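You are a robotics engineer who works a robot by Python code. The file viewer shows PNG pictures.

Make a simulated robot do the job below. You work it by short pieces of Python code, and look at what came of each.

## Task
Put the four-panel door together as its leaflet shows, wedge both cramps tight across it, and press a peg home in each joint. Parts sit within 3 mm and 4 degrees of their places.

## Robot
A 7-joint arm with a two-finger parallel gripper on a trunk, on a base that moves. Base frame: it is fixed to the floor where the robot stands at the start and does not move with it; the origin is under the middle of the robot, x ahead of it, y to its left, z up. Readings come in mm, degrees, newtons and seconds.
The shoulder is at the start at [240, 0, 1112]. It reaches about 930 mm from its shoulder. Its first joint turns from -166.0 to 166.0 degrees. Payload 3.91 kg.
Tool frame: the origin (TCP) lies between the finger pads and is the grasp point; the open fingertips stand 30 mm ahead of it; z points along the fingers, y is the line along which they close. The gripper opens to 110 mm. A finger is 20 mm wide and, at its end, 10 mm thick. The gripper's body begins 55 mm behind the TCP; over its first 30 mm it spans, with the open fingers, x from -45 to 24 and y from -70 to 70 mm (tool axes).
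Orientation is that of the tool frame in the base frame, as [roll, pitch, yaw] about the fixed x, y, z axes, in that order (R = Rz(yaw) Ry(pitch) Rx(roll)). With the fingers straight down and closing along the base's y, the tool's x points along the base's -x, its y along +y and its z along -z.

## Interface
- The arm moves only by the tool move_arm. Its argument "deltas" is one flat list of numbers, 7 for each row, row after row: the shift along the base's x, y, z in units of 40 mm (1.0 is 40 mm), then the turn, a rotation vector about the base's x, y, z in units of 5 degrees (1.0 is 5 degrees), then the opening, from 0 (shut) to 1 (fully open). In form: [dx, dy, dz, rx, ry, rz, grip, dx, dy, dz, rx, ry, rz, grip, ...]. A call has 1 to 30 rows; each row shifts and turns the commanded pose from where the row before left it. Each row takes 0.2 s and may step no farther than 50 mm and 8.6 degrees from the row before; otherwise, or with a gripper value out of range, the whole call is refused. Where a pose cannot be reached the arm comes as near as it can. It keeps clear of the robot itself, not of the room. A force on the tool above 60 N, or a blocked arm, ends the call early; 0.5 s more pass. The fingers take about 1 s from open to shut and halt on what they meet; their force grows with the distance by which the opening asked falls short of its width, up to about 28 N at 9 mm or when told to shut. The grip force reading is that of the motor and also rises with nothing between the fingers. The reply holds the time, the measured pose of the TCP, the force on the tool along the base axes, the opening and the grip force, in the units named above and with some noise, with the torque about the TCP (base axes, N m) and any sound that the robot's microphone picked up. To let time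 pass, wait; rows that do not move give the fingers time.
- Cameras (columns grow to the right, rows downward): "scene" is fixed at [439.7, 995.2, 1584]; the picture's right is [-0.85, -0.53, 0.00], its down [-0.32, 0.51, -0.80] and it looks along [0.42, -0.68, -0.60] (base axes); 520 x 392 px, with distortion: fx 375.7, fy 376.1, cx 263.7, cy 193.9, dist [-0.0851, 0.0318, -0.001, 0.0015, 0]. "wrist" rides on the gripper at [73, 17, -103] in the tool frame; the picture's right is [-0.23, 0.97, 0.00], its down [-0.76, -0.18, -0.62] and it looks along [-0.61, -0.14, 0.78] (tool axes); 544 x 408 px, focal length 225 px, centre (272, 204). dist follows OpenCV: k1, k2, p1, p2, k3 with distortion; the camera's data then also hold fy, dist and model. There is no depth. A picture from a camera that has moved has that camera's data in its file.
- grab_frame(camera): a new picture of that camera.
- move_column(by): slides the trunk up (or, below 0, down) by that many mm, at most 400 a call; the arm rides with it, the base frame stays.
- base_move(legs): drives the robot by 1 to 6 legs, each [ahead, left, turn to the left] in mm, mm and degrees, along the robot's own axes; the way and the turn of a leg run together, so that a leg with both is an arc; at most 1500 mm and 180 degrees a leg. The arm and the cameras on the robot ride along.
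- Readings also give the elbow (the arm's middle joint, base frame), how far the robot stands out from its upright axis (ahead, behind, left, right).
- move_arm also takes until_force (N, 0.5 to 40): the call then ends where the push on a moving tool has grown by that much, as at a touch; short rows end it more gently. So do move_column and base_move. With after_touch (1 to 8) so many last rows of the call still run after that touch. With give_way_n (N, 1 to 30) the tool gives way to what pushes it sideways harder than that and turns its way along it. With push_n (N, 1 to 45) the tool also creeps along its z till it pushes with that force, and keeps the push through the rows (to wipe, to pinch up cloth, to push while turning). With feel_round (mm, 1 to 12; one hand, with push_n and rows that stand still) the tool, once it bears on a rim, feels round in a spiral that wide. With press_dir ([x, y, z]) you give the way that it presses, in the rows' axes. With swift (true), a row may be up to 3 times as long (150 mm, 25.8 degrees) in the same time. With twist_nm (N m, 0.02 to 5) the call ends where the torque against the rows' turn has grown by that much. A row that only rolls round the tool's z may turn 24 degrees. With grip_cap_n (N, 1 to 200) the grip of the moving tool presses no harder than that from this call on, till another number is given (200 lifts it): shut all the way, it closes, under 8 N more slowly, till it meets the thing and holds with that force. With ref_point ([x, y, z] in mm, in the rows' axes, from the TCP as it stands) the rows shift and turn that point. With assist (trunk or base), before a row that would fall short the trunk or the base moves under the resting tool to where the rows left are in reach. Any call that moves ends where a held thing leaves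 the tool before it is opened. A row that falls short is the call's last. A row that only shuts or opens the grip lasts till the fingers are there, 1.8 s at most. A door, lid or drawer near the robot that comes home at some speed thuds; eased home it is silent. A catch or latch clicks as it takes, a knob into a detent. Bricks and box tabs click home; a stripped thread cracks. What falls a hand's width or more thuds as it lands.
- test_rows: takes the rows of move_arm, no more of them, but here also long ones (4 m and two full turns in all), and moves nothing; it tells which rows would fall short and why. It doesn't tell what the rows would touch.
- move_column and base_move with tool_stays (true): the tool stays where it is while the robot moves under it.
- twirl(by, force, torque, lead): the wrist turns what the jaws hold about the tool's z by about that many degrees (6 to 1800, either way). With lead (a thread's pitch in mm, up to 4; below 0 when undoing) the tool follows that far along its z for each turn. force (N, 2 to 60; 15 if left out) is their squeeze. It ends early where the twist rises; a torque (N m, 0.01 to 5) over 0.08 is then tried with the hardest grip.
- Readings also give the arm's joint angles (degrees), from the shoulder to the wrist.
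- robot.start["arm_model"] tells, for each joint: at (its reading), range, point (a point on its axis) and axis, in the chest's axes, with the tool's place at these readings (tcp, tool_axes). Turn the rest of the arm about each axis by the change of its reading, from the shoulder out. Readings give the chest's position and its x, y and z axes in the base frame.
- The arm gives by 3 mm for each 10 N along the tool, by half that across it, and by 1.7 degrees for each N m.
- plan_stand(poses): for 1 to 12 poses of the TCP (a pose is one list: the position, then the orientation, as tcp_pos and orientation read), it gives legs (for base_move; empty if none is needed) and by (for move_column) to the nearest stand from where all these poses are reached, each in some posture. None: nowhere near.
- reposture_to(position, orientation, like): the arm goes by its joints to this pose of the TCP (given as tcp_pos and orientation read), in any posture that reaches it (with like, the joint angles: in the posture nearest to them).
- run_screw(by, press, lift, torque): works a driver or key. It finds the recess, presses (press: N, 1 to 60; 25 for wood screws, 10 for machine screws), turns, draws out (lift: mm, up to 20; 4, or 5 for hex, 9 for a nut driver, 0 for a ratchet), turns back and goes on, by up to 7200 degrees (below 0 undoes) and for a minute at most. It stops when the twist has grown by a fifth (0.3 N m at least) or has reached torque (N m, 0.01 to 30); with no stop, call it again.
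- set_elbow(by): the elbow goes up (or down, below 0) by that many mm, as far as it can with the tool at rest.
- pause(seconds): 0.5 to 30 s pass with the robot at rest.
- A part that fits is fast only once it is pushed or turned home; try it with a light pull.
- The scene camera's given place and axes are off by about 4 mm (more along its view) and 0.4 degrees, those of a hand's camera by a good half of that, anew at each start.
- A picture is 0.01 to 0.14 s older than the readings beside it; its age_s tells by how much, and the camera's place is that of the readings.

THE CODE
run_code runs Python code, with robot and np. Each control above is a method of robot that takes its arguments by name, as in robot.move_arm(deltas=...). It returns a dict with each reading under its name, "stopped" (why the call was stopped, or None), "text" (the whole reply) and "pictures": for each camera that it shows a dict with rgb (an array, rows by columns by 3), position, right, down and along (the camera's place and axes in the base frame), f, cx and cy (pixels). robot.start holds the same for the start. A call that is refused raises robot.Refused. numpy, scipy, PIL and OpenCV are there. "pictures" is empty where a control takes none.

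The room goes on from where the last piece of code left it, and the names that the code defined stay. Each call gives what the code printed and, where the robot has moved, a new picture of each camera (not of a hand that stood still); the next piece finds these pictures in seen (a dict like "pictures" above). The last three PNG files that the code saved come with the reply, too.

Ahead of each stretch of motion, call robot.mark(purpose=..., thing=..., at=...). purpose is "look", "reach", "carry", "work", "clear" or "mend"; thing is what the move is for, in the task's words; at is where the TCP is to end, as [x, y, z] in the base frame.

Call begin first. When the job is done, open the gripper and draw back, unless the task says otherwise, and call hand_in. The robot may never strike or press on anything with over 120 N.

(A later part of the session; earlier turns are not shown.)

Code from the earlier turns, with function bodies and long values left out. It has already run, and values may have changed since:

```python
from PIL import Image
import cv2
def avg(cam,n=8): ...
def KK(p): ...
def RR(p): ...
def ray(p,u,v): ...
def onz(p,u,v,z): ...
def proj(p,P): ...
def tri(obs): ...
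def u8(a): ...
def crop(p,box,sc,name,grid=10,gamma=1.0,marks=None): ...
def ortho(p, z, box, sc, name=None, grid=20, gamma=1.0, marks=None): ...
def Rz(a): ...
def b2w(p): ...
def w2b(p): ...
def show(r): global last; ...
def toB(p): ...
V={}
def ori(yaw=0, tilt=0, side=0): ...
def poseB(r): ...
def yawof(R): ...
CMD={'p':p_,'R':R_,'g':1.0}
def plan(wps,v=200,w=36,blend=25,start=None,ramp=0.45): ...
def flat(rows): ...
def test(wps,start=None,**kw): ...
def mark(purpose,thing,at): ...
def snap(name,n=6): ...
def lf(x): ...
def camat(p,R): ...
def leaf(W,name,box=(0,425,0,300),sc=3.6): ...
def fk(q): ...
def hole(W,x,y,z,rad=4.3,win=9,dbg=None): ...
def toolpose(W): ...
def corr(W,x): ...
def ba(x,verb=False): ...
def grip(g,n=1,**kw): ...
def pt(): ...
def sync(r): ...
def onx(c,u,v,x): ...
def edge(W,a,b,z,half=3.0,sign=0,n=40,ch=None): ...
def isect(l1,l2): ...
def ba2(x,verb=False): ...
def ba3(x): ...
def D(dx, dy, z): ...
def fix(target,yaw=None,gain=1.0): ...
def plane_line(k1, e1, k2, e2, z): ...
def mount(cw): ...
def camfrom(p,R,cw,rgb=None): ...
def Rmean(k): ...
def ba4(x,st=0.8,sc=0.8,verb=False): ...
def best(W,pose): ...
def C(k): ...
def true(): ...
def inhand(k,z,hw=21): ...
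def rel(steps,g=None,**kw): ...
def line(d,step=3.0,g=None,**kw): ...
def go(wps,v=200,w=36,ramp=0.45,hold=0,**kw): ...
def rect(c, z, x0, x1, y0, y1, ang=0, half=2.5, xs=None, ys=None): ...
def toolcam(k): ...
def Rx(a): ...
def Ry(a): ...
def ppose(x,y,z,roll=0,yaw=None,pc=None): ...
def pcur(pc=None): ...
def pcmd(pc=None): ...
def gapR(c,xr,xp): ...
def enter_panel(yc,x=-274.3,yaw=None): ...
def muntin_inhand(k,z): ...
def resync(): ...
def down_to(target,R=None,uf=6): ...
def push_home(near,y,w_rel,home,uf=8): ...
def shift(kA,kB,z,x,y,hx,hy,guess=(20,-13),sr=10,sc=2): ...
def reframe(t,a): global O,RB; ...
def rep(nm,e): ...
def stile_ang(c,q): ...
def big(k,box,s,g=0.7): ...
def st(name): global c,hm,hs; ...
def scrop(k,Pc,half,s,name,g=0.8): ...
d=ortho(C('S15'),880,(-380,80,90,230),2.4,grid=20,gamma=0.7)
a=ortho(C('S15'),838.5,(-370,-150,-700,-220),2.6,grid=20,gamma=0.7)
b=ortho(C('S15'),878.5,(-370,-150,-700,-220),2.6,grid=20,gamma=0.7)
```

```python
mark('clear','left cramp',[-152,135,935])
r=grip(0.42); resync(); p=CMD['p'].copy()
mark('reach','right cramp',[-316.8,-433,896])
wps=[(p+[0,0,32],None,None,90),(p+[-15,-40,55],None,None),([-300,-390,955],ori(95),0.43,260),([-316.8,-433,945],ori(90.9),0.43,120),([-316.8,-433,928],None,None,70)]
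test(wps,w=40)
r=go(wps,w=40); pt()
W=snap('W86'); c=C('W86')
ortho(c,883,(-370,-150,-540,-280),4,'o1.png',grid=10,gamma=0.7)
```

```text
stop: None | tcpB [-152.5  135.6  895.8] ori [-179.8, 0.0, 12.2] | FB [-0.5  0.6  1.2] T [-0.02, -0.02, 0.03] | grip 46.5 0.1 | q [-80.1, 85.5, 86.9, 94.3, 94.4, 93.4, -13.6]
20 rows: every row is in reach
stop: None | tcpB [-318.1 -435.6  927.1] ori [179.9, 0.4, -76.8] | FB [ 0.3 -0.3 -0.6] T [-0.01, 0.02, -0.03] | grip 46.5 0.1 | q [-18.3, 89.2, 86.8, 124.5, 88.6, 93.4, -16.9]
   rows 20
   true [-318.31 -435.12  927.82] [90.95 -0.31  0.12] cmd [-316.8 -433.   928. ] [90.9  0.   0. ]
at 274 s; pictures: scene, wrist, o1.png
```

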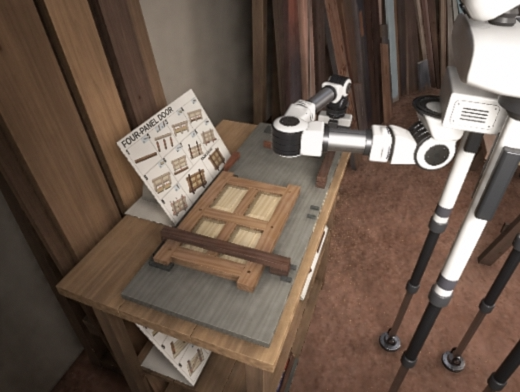

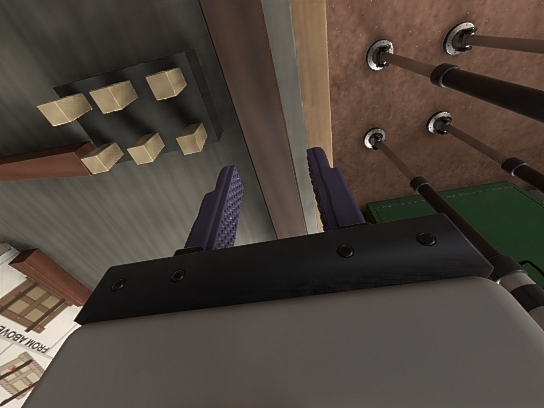

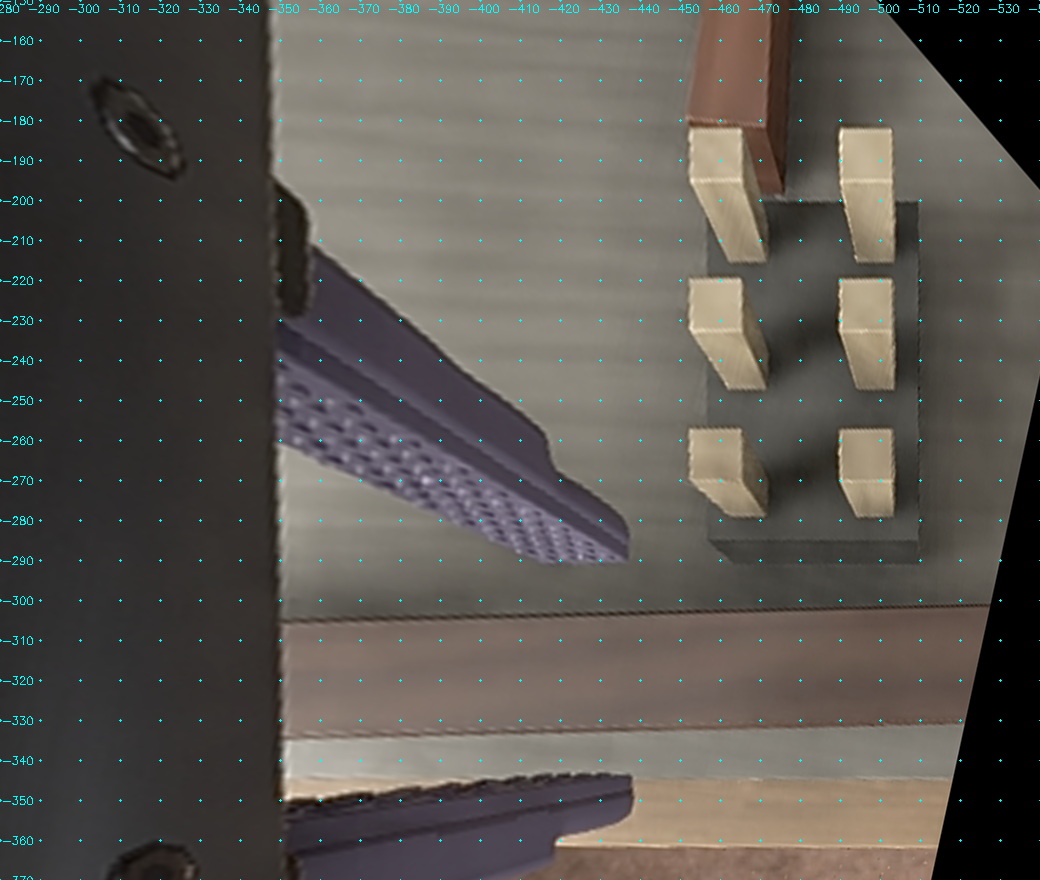

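```python
r=down_to([-318,-434,895.8],ori(91.3),uf=6); pt()
if not r['stopped']:
    r=grip(0.0); p,R=pt()
    W=snap('W87'); c=C('W87')
    V['S16']=toB(avg('scene',20))
    a=ortho(C('S16'),838.5,(-370,-270,-400,-220),5,grid=10,gamma=0.7)
    b=ortho(C('S15'),838.5,(-370,-270,-400,-220),5,grid=10,gamma=0.7)
    Image.fromarray(np.vstack([a,b])).save('o1.png')
    ortho(C('S16'),862.6,(-350,60,-260,260),2.0,'o2.png',grid=20)
```

```text
d [  0.31   1.12 -32.02]
stop: None | tcpB [-316.3 -431.5  894.1] ori [-179.8, -0.2, -76.2] | FB [-0.1 -0.4  0.9] T [0.02, 0.0, -0.01] | grip 46.5 0.0 | q [-19.3, 87.1, 91.1, 125.1, 93.1, 90.7, -16.9]
   rows 8
   true [-315.78 -431.63  894.7 ] [91.49  0.19 -0.15] cmd [-318.  -434.   895.8] [91.3  0.   0. ]
stop: None | tcpB [-316.5 -431.5  894.2] ori [-179.8, -0.2, -76.2] | FB [-0.1  0.2  0.6] T [0.01, 0.03, 0.0] | grip 29.6 27.9 | q [-19.3, 87.1, 91.1, 125.1, 93.1, 90.7, -16.9]
   true [-315.98 -431.61  894.74] [91.49  0.2  -0.15] cmd [-318.  -434.   895.8] [91.3  0.   0. ]
at 277 s; pictures: scene, wrist, o1.png, o2.png
```

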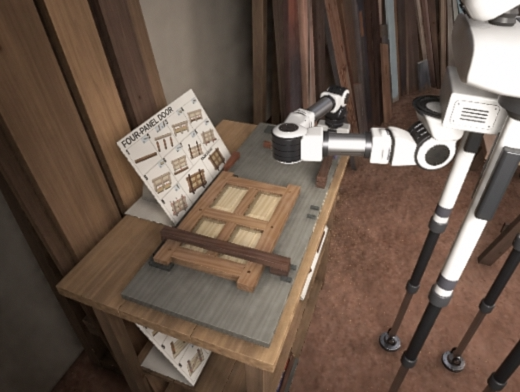

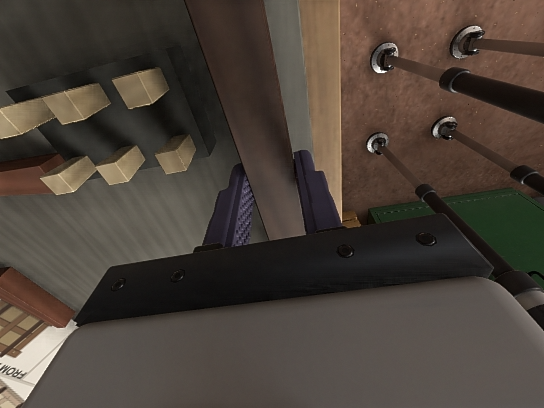

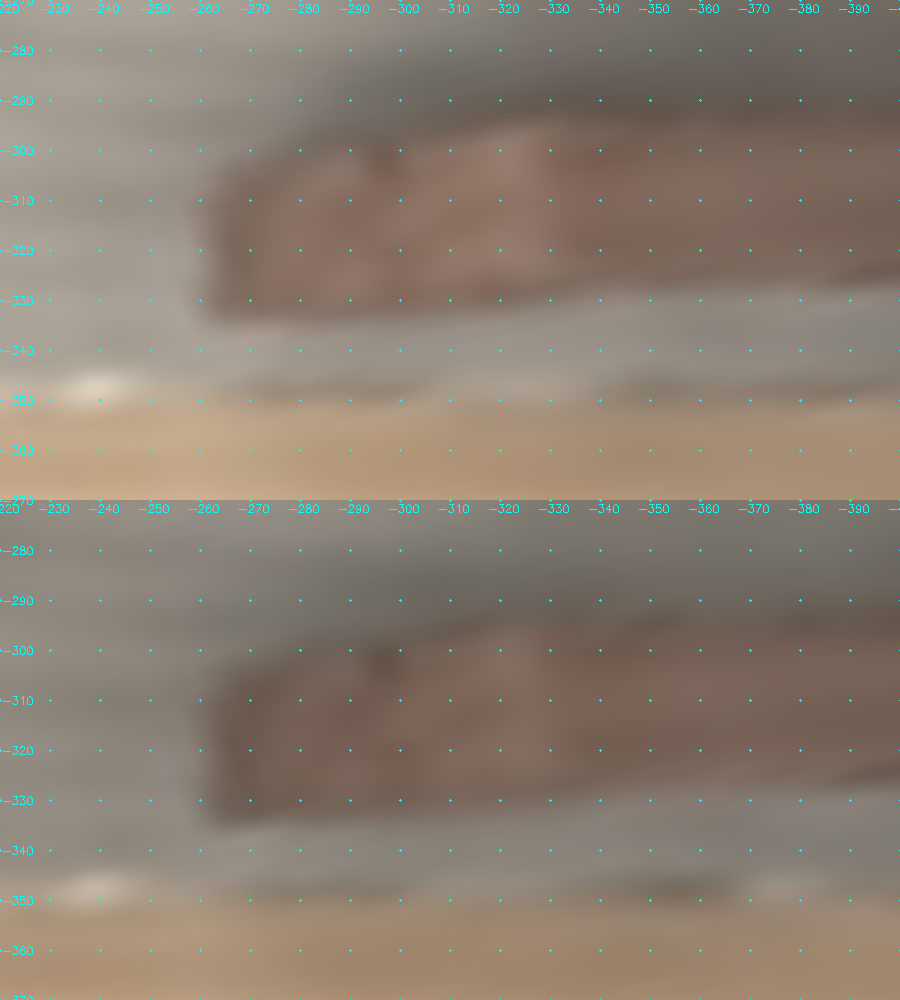

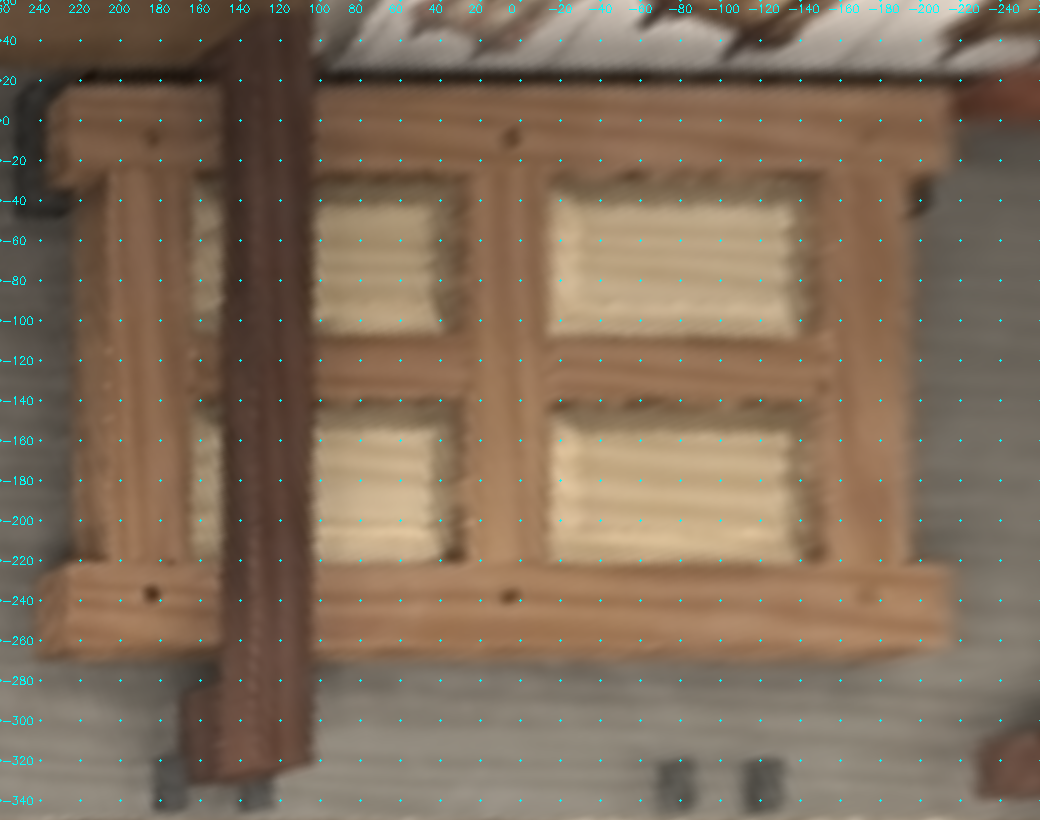

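```python
resync(); p=CMD['p'].copy()
mark('carry','right cramp',[-160.5,-126.4,896.2])
wps=[(p+[0,0,35],None,0,90),(p+[3,12,68],None,0,130),([-160,-140,960],ori(178),0,200),([-154.2,-126.4,945],ori(179.9),0,90),([-154.2,-126.4,925],None,0,60)]
test(wps,w=36)
r=go(wps,w=36); pt()
W=snap('W88'); c=C('W88')
ortho(c,862.6,(-340,-40,-240,40),3,'o1.png',grid=20,gamma=0.7)
V['S17']=toB(avg('scene',20))
Image.fromarray(u8(V['S17']['rgb'])[110:320,140:380]).resize((1200,1050),Image.LANCZOS).save('s.png')
```

```text
21 rows: every row is in reach
stop: None | tcpB [-151.1 -127.6  925.8] ori [-180.0, 0.0, 12.0] | FB [ 0.5  0.1 -1.7] T [-0.03, 0.01, -0.03] | grip 29.6 28.0 | q [-60.8, 88.8, 86.9, 113.5, 89.8, 93.4, -52.3]
   rows 21
   true [-151.82 -127.09  925.96] [179.77   0.03  -0.  ] cmd [-154.2 -126.4  925. ] [179.9   0.    0. ]
at 281 s; pictures: scene, wrist, o1.png, s.png
```

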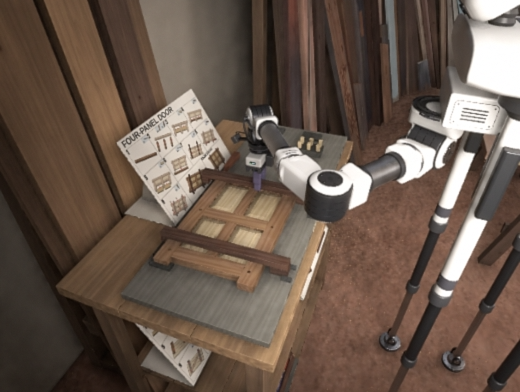

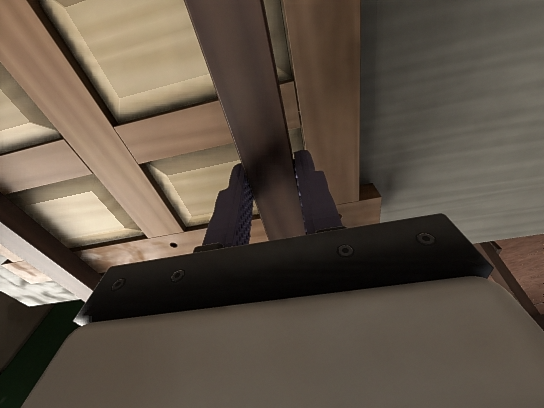

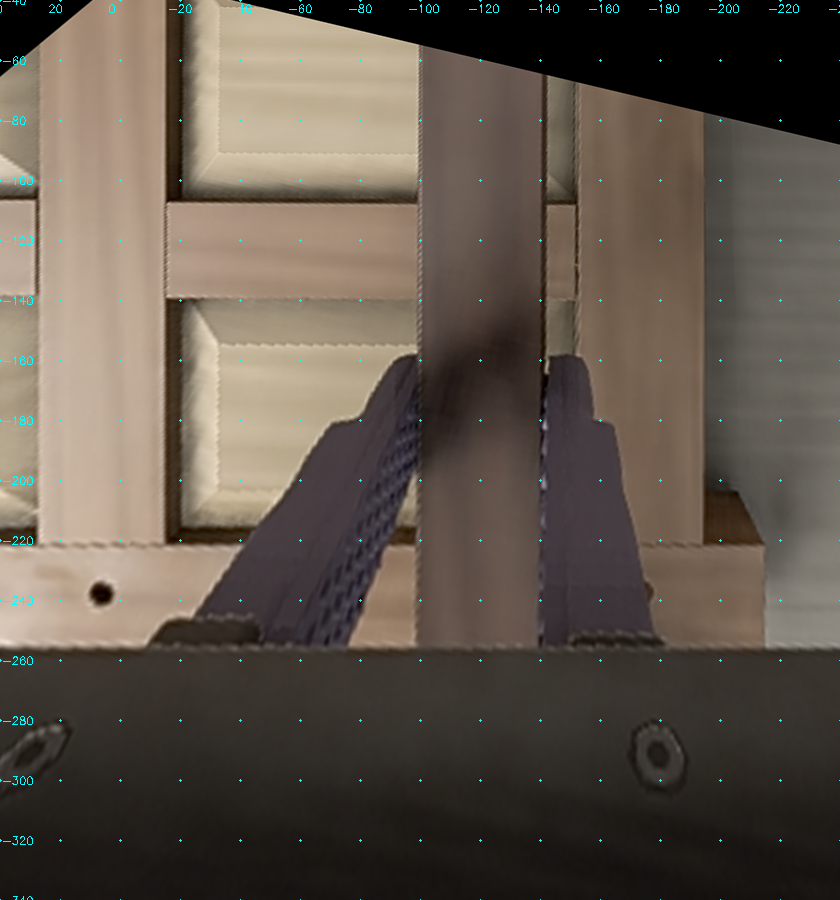

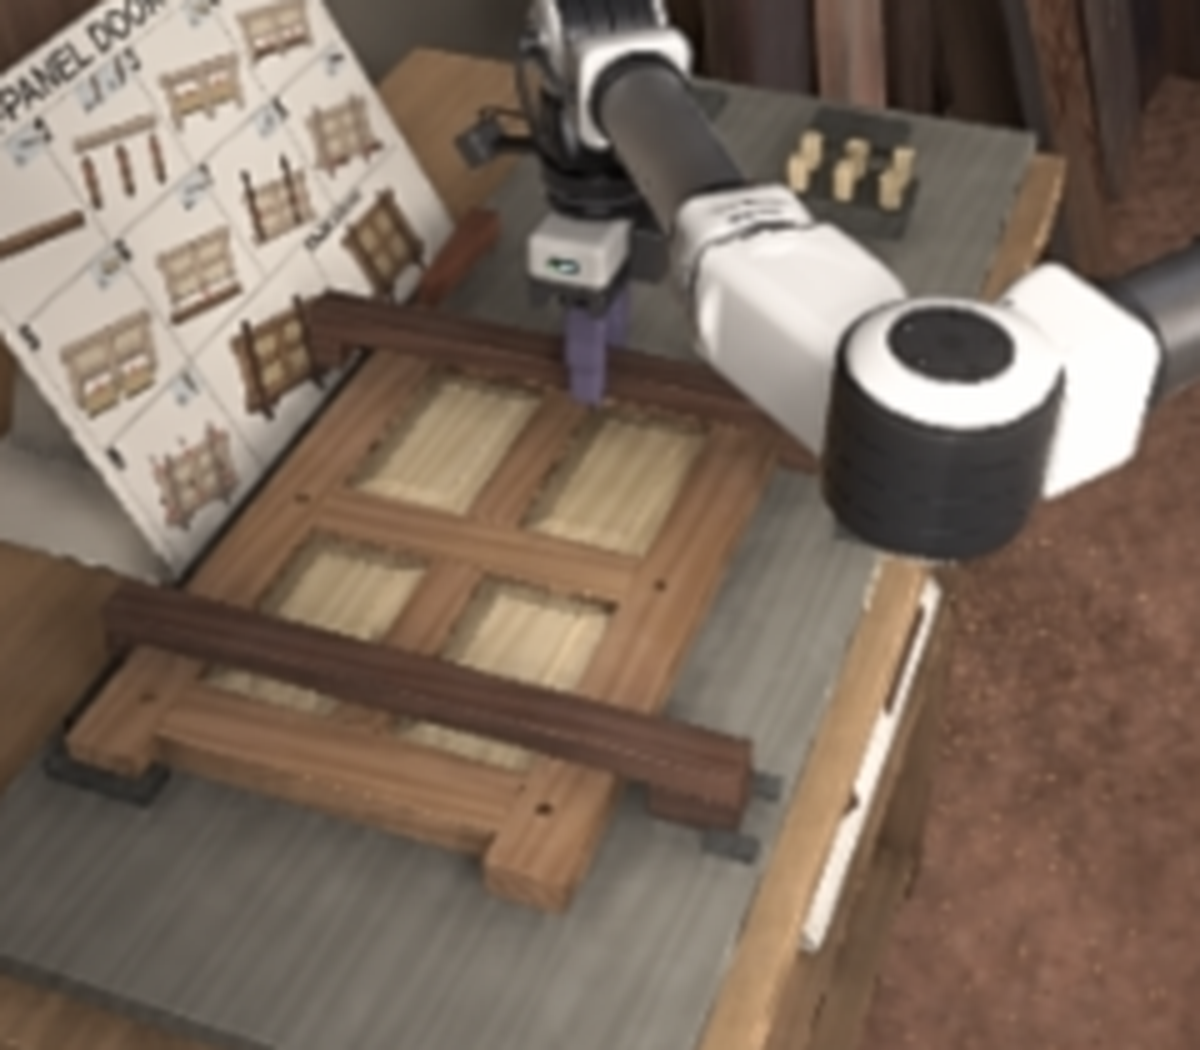

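```python
zt=882+925.96-894.74
print(edge(c,(-80,-112),(-185,-112),zt,half=3,ch=[1,1,-1]),edge(c,(-80,-142),(-185,-142),zt,half=3,ch=[1,0,-1]))
print(edge(c,(-85,-194.5),(-195,-194.5),862.6,half=3,ch=[1,0,-1]),edge(c,(-60,-15),(-215,-15),862.6,half=3),hole(c,-238,6,862.6)[0])
ortho(C('S17'),869.7,(-60,80,-160,-60),7,'o1.png',grid=10,gamma=0.7)
```

```text
(array([ -80.        , -113.55646226]), array([-185.        , -112.52947418]), 0.5684986249091338) (array([ -80.        , -143.22567533]), array([-185.        , -140.83314588]), 0.16808145409499742)
(array([ -85.        , -194.66947843]), array([-195.        , -194.56113058]), 0.029163876112817885) (array([-60.        , -14.94540705]), array([-215.        ,  -14.48307233]), 0.06205083882672849) [-238.00218959    6.23245225  862.6       ]
at 281 s; pictures: o1.png
```

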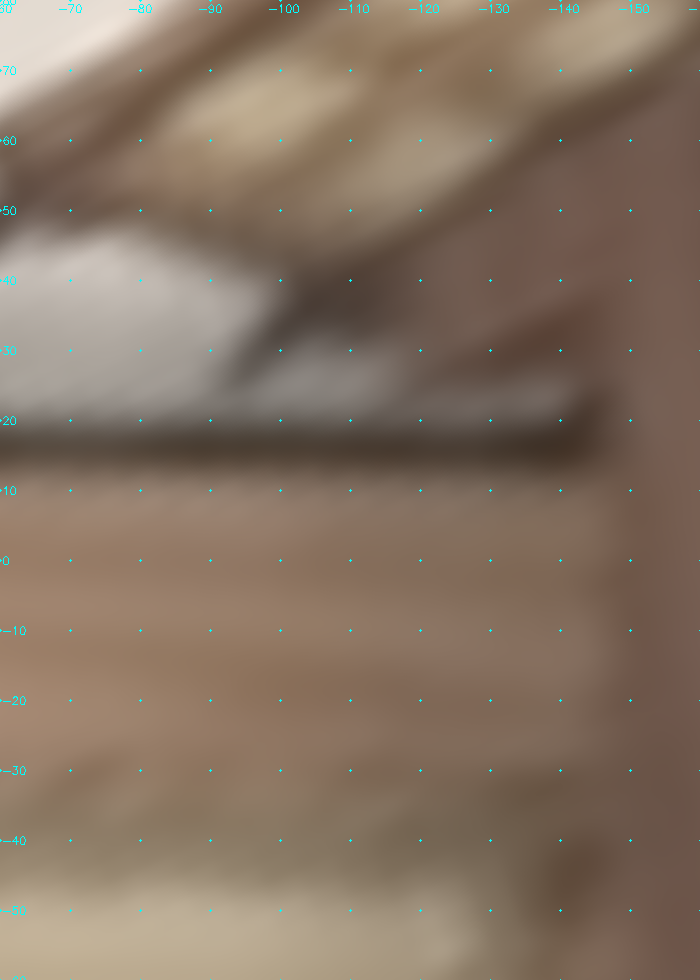

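```python
r=down_to([-154.5,-125.0,894.3],ori(179.9),uf=6); p,R=pt()
W=snap('W89'); c=C('W89')
print(edge(c,(-85,-195),(-185,-195),862.6,half=3,ch=[1,0,-1]),edge(c,(-60,-15),(-200,-15),862.6,half=3))
```

```text
d [ -2.68   2.09 -31.66]
stop: None | tcpB [-156.  -125.2  895.4] ori [-180.0, -0.1, 12.0] | FB [ 0.9 -1.1  0.2] T [-0.06, 0.2, 0.05] | grip 29.6 28.0 | q [-61.6, 86.8, 90.3, 114.2, 93.1, 91.0, -52.1]
   rows 8
   true [-156.12 -125.41  895.57] [179.8    0.15   0.03] cmd [-154.5 -125.   894.3] [179.9   0.    0. ]
(array([ -85.        , -195.60839573]), array([-185.        , -195.58216915]), 0.006724765463608284) (array([-60.        , -15.10837753]), array([-200.        ,  -14.70042893]), 0.05375588984555128)
at 283 s; pictures: scene, wrist
```

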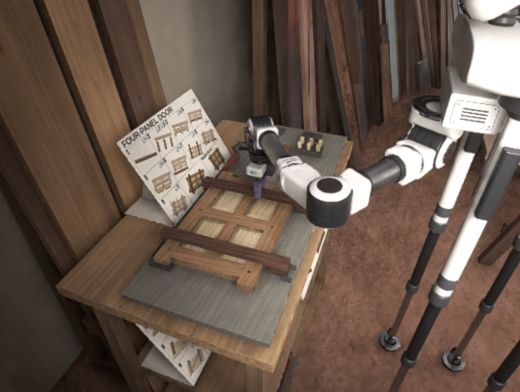

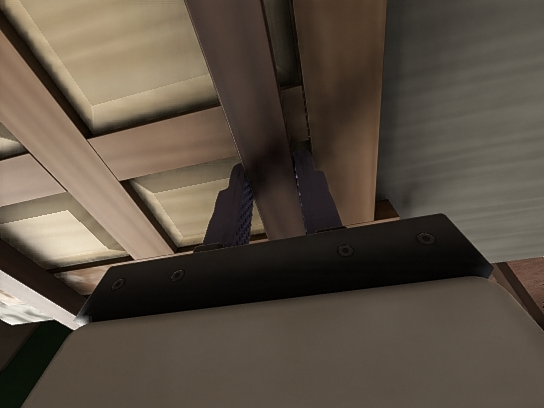

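```python
mark('work','right cramp',[-160.7,-125.4,896])
r=rel([(-1.6,0,0.9)]+[(-1.6,0,0)]*4,until_force=5); pt()
V['S18']=toB(avg('scene',20))
Image.fromarray(u8(V['S18']['rgb'])[110:320,140:380]).resize((1200,1050),Image.LANCZOS).save('s.png')
c6=C('W86')
a=ortho(c6,858.5,(-180,60,-500,-220),3.5,'o1.png',grid=10,gamma=0.7)
```

```text
stop: stopped in row 5: the force on the tool changed by as much as was asked; the commanded pose now lies on the row's line, as far along as the tool got | tcpB [-158.  -125.5  894.1] ori [-180.0, 0.0, 12.0] | FB [ 0.6  0.9 -2.3] T [0.0, 0.0, -0.01] | grip 29.6 27.5 | q [-61.8, 86.9, 90.3, 114.8, 93.0, 91.0, -52.5]
   true [-158.15 -125.5   894.71] [179.78   0.06   0.03] cmd [-158.15 -125.    895.2 ] [179.9   0.    0. ]
at 285 s; pictures: scene, wrist, s.png, o1.png
```

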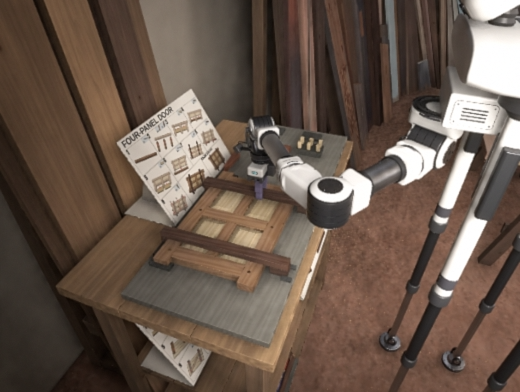

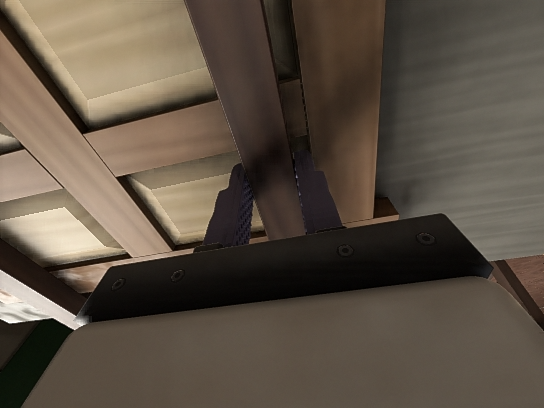

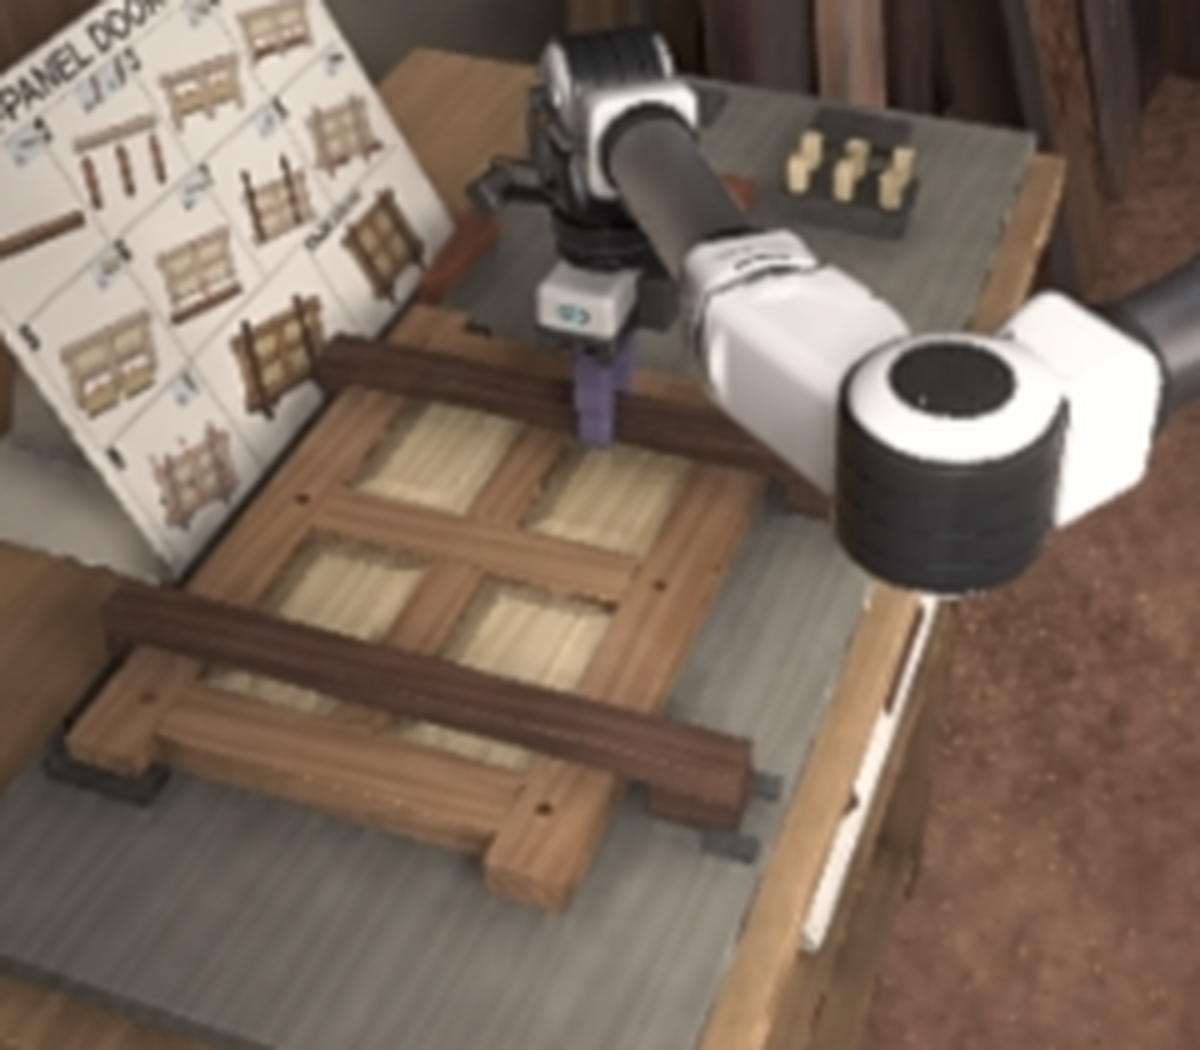

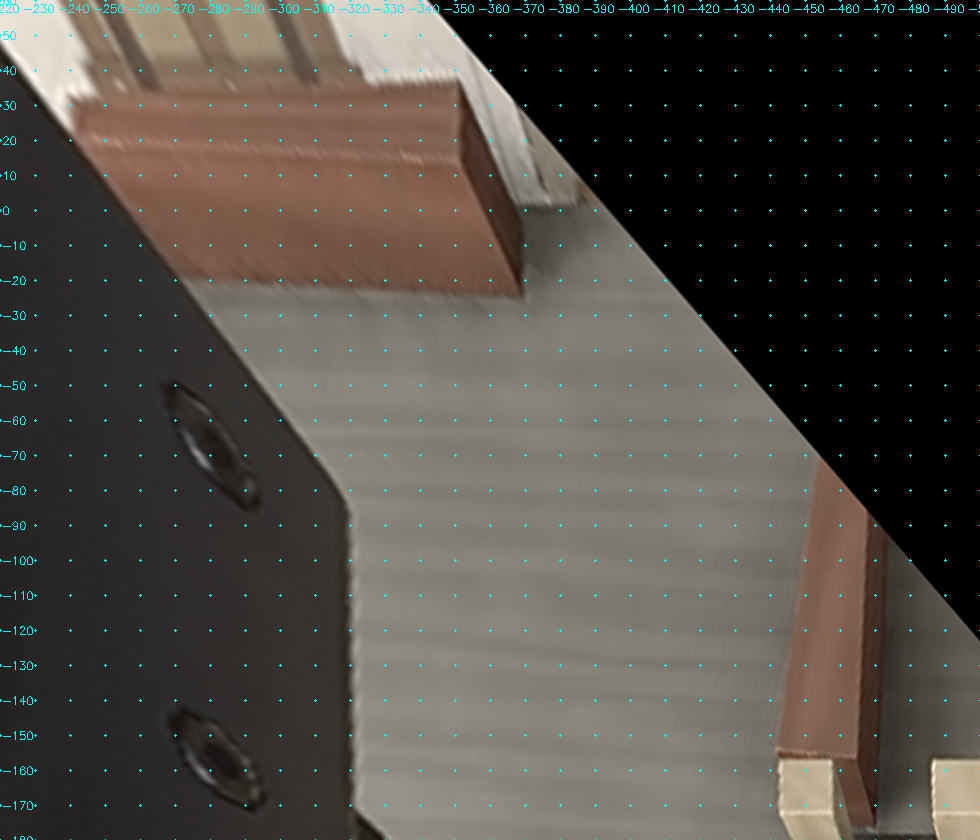

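```python
def lrect(cam,x0,ya=-380,yb=70,sa=0,sb=160,sc=2.5):
    Wd=int((yb-ya)*sc);H=int((sb-sa)*sc)
    Y,S=np.meshgrid(yb-np.arange(Wd)/sc,sb-np.arange(H)/sc)
    a=np.radians(29.4)
    P=np.stack([x0+S.ravel()*np.sin(a),Y.ravel(),822+S.ravel()*np.cos(a)],1)
    uv=proj(cam,P).astype(np.float32); dep=(P-cam['position'])@np.array(cam['along']); uv[dep<5]=-100
    return cv2.remap(cam['rgb'].astype(np.float32),uv[:,0].reshape(H,Wd),uv[:,1].reshape(H,Wd),cv2.INTER_CUBIC)
out=[]
for x0 in (57.5,40):
    a=lrect(C('S18'),x0).mean(2); b=lrect(C('W68'),x0).mean(2); d=lrect(C('W86'),x0).mean(2)
    out.append(u8(np.dstack([a,np.maximum(b*(np.arange(b.shape[1])<600),d*(np.arange(b.shape[1])>=600)),np.maximum(b*(np.arange(b.shape[1])<600),d*(np.arange(b.shape[1])>=600))])))
Image.fromarray(np.vstack(out)).save('o1.png')
```

```text
at 285 s; pictures: o1.png
```

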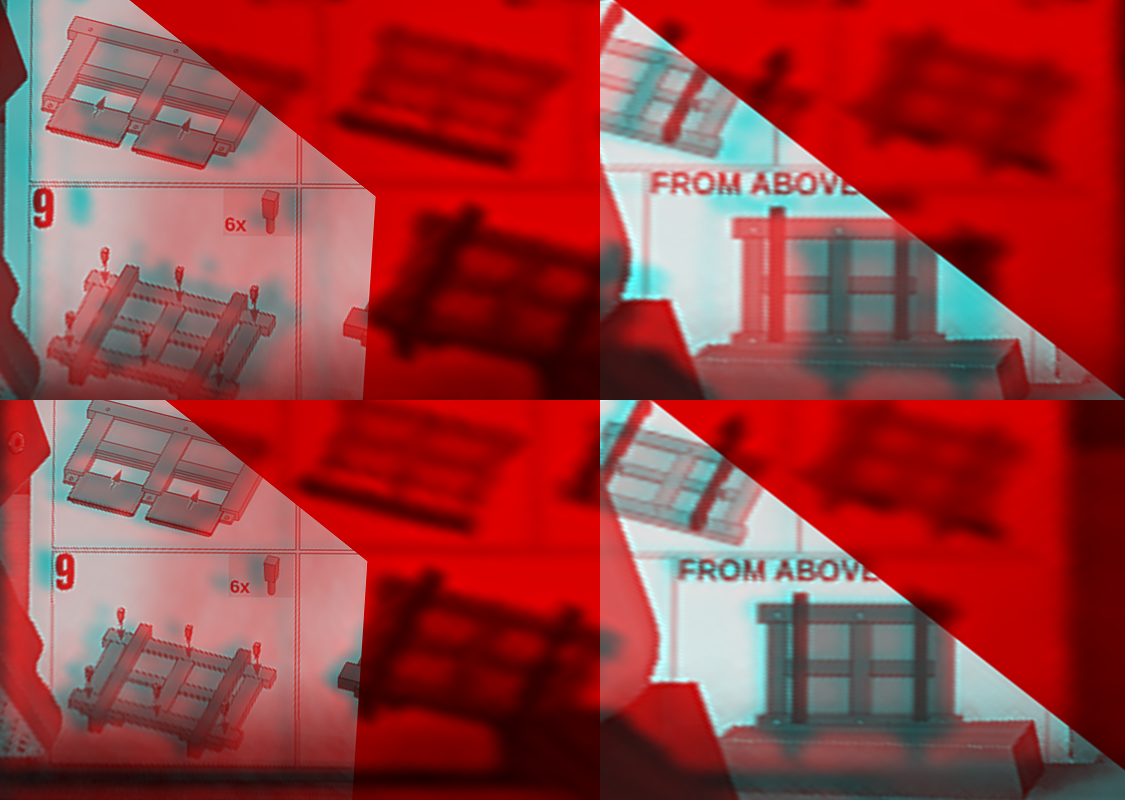

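```python
from scipy.optimize import minimize
def lrect2(cam,x0,lean,yw,ya,yb,sa,sb,sc=1.0):
    Wd=int((yb-ya)*sc);H=int((sb-sa)*sc)
    Y,S=np.meshgrid(yb-np.arange(Wd)/sc,sb-np.arange(H)/sc)
    a=np.radians(lean)
    P=np.stack([x0+S.ravel()*np.sin(a)+np.radians(yw)*(-(Y.ravel()+160)),Y.ravel(),822+S.ravel()*np.cos(a)],1)
    uv=proj(cam,P).astype(np.float32)
    return cv2.remap(cam['rgb'].astype(np.float32).mean(2),uv[:,0].reshape(H,Wd),uv[:,1].reshape(H,Wd),cv2.INTER_LINEAR)
cS=C('S18'); cA=C('W68'); cB=C('W86')
def ncc(a,b):
    a=cv2.GaussianBlur(a,(0,0),1.5)-cv2.GaussianBlur(a,(0,0),10); b=cv2.GaussianBlur(b,(0,0),2.5)-cv2.GaussianBlur(b,(0,0),10)
    return (a*b).sum()/np.sqrt((a*a).sum()*(b*b).sum())
for nm,cw,box in [('left low',cA,(-45,45,25,90)),('left high',cA,(-20,45,95,135)),('right low',cB,(-275,-215,55,90)),('right high',cB,(-225,-180,100,135))]:
    xs=np.arange(36,52,0.5); s=[ncc(lrect2(cS,x,29.4,0,*box),lrect2(cw,x,29.4,0,*box)) for x in xs]; print(nm,xs[np.argmax(s)],round(max(s),2))
ortho(cB,860.3,(-180,60,-500,-220),3.5,'o1.png',grid=10,gamma=0.7)
```

```text
left low 46.0 0.89
left high 45.0 0.93
right low 42.0 0.96
right high 42.5 0.91
at 285 s; pictures: o1.png
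```

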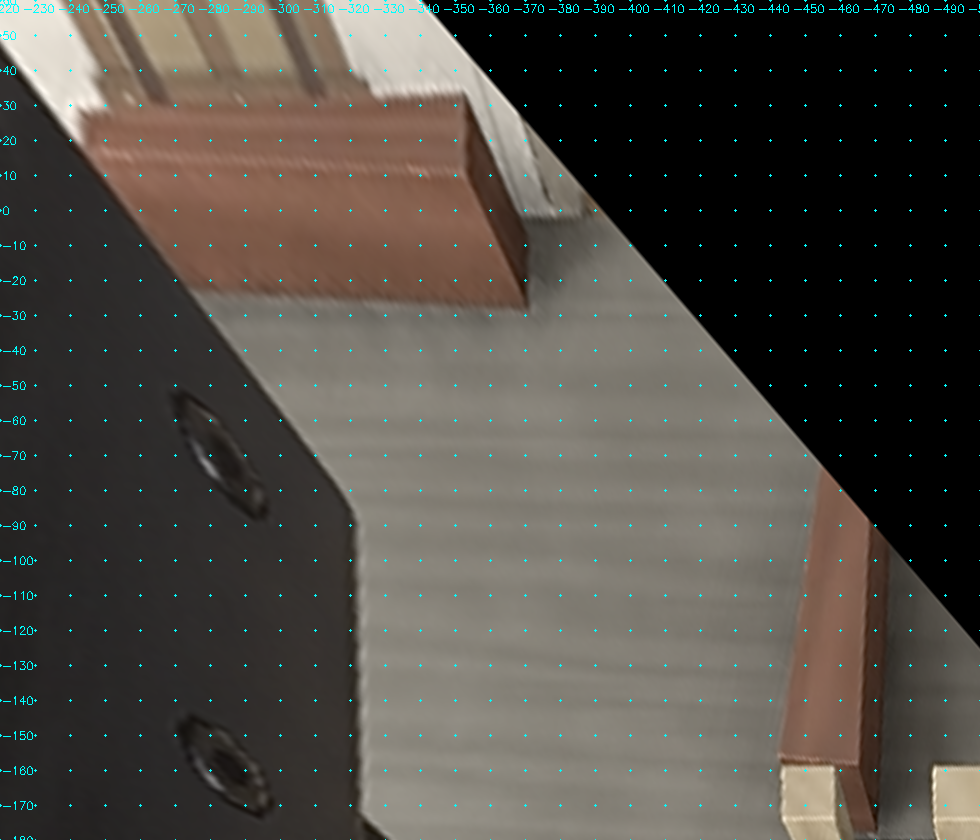

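```python
mark('clear','right cramp',[-158,-126,935])
r=grip(0.41); resync(); p=CMD['p'].copy()
mark('reach','wedge',[22,-335,874])
wps=[(p+[0,0,30],None,None,90),(p+[12,-20,48],None,None),([5,-325,935],ori(92),0.30,200),([20,-335,922],ori(89.7),0.30,90),([20.5,-335,904],None,None,60)]
test(wps+[([22,-335,874],None,None)],w=40)
r=go(wps,w=40); pt()
W=snap('W90'); c=C('W90')
ortho(c,860.3,(-30,80,-380,-220),6,'o1.png',grid=10,gamma=0.7)
```

```text
stop: None | tcpB [-160.3 -126.1  895.3] ori [-180.0, -0.1, 12.0] | FB [-0.3  0.7  0.2] T [0.02, -0.02, -0.01] | grip 45.5 0.0 | q [-61.9, 86.9, 90.3, 115.0, 93.0, 91.0, -52.6]
20 rows: every row is in reach
stop: None | tcpB [  21.2 -334.1  903.2] ori [179.8, 0.5, -77.9] | FB [ 0.4  0.4 -0.8] T [-0.01, 0.01, 0.01] | grip 33.8 0.0 | q [-15.9, 89.2, 89.8, 63.6, 91.1, 90.3, 42.9]
   rows 19
   true [  20.62 -333.9   903.65] [89.85 -0.5   0.17] cmd [  20.5 -335.   904. ] [89.7  0.   0. ]
at 289 s; pictures: scene, wrist, o1.png
```

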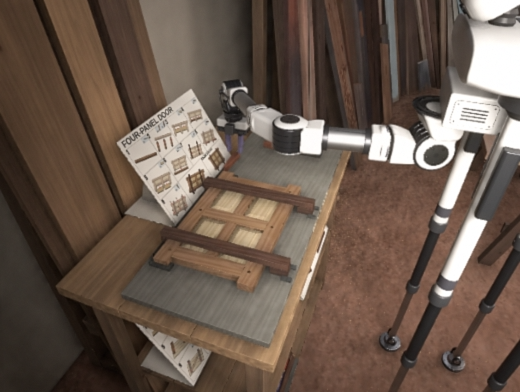

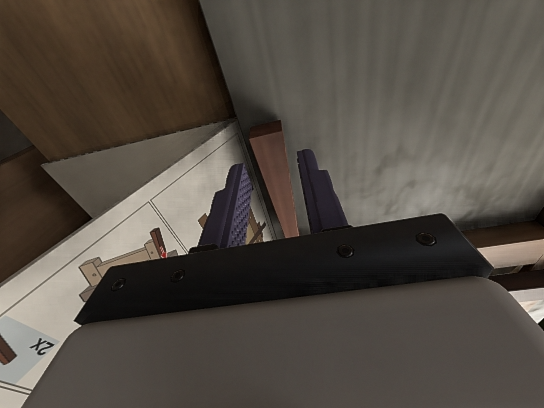

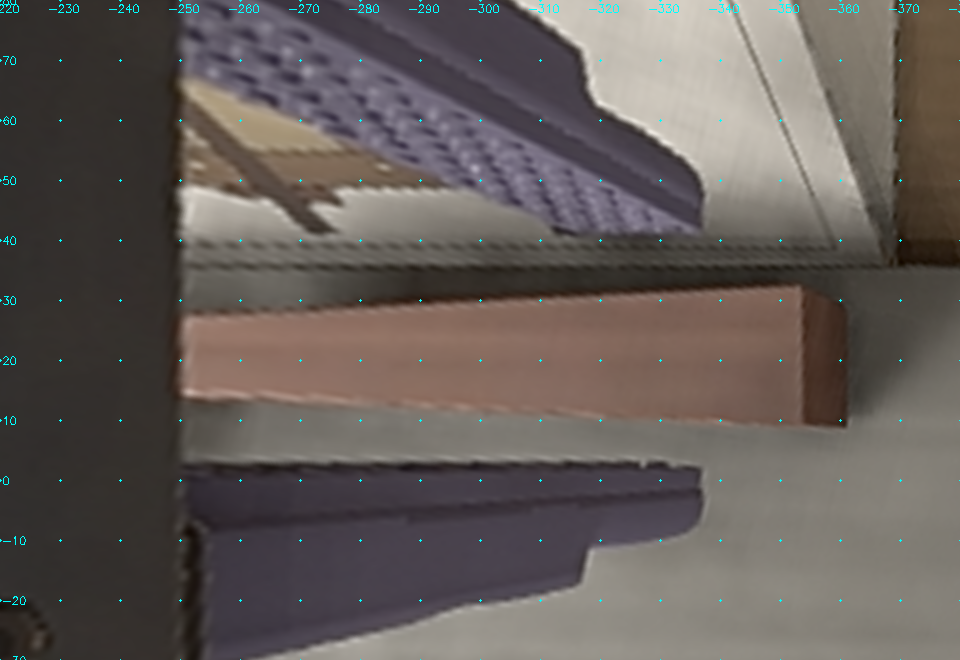

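```python
r=down_to([20.7,-335.5,873.5],ori(90.0),uf=5); pt()
if not r['stopped']:
    r=grip(0.0); p,R=pt()
    W=snap('W91'); c=C('W91')
    ortho(c,860.3,(-30,80,-380,-220),6,'o1.png',grid=10,gamma=0.7)
    for z in (858.5,860.5,862.5):
        print(z,edge(c,(11,-353.7),(30,-353.7),z,half=3),edge(C('W90'),(11,-353.7),(30,-353.7),z,half=3))
```

```text
d [  0.08  -1.6  -30.15]
stop: None | tcpB [  21.  -335.6  874.3] ori [-179.9, 0.1, -78.0] | FB [-0.5  0.5  0.8] T [-0.01, 0.0, 0.01] | grip 33.8 0.1 | q [-15.9, 86.9, 91.1, 63.3, 92.4, 87.5, 43.0]
   rows 8
   true [  20.93 -335.85  873.81] [89.8  -0.05 -0.09] cmd [  20.7 -335.5  873.5] [90.  0.  0.]
stop: None | tcpB [  20.9 -335.6  874.3] ori [-179.9, 0.1, -78.0] | FB [ 0.4  0.7 -0.2] T [-0.01, -0.01, 0.03] | grip 21.1 27.2 | q [-15.9, 86.9, 91.1, 63.3, 92.4, 87.6, 43.0]
   true [  20.83 -335.78  873.77] [89.81 -0.05 -0.08] cmd [  20.7 -335.5  873.5] [90.  0.  0.]
858.5 (array([  11.        , -353.39020708]), array([  30.        , -353.56262696]), 0.06989460115843797) (array([  11.       , -352.9883711]), array([  30.       , -352.8719054]), 0.03506849997989381)
860.5 (array([  11.        , -354.33841336]), array([  30.        , -354.53135835]), 0.04699942099360416) (array([  11.        , -353.78060977]), array([  30.        , -353.62494735]), 0.039238751941158105)
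862.5 (array([  11.        , -355.32998738]), array([  30.       , -355.4864774]), 0.058232389139519114) (array([  11.        , -354.55141976]), array([  30.        , -354.40958922]), 0.042726639251919774)
at 292 s; pictures: scene, wrist, o1.png
```

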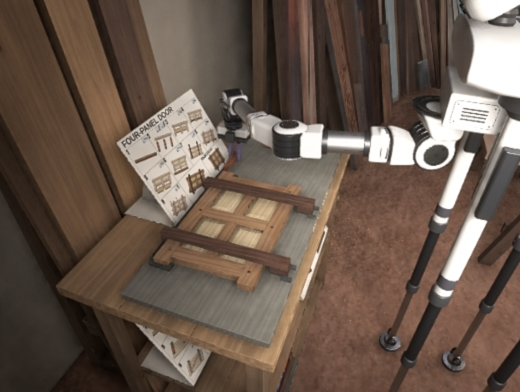

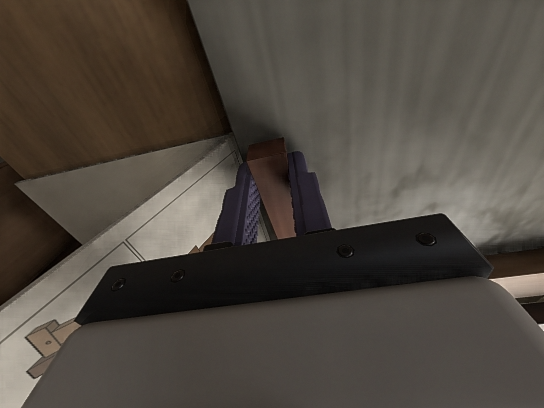

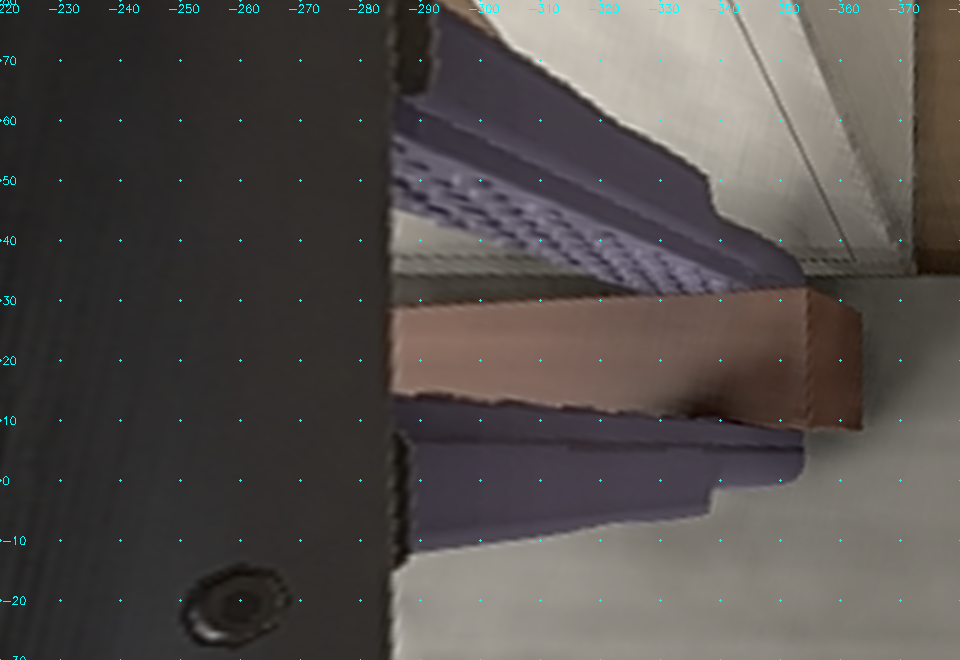

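```python
resync(); p=CMD['p'].copy(); ZW=p[2]
mark('carry','wedge',[-276.5,-230,ZW])
R1=ori(86.6)
wps=[(p+[-3,0,22],None,0,80),(p+[-30,6,42],None,0,150),([-262,-258,914],R1,0,220),([-281,-242,908],None,0,100),([-281,-241,884],None,0,60)]
test(wps)
r=go(wps); pt()
W=snap('W92'); c=C('W92')
a=ortho(c,862.6,(-340,-200,-290,-120),5,grid=10,gamma=0.7)
Image.fromarray(a).save('o1.png')
V['S19']=toB(avg('scene',20))
scrop('S19',[-280,-170,860],45,11,'s.png')
```

```text
15 rows: every row is in reach
stop: None | tcpB [-279.4 -240.5  884.9] ori [179.9, -0.2, -80.9] | FB [-0.4  1.4 -0.8] T [-0.02, -0.01, 0.01] | grip 21.1 27.9 | q [-54.6, 85.2, 93.6, 136.0, 95.7, 90.8, 11.9]
   rows 15
   true [-279.75 -240.01  884.61] [86.85  0.26  0.17] cmd [-281. -241.  884.] [86.6  0.   0. ]
at 295 s; pictures: scene, wrist, o1.png, s.png
```

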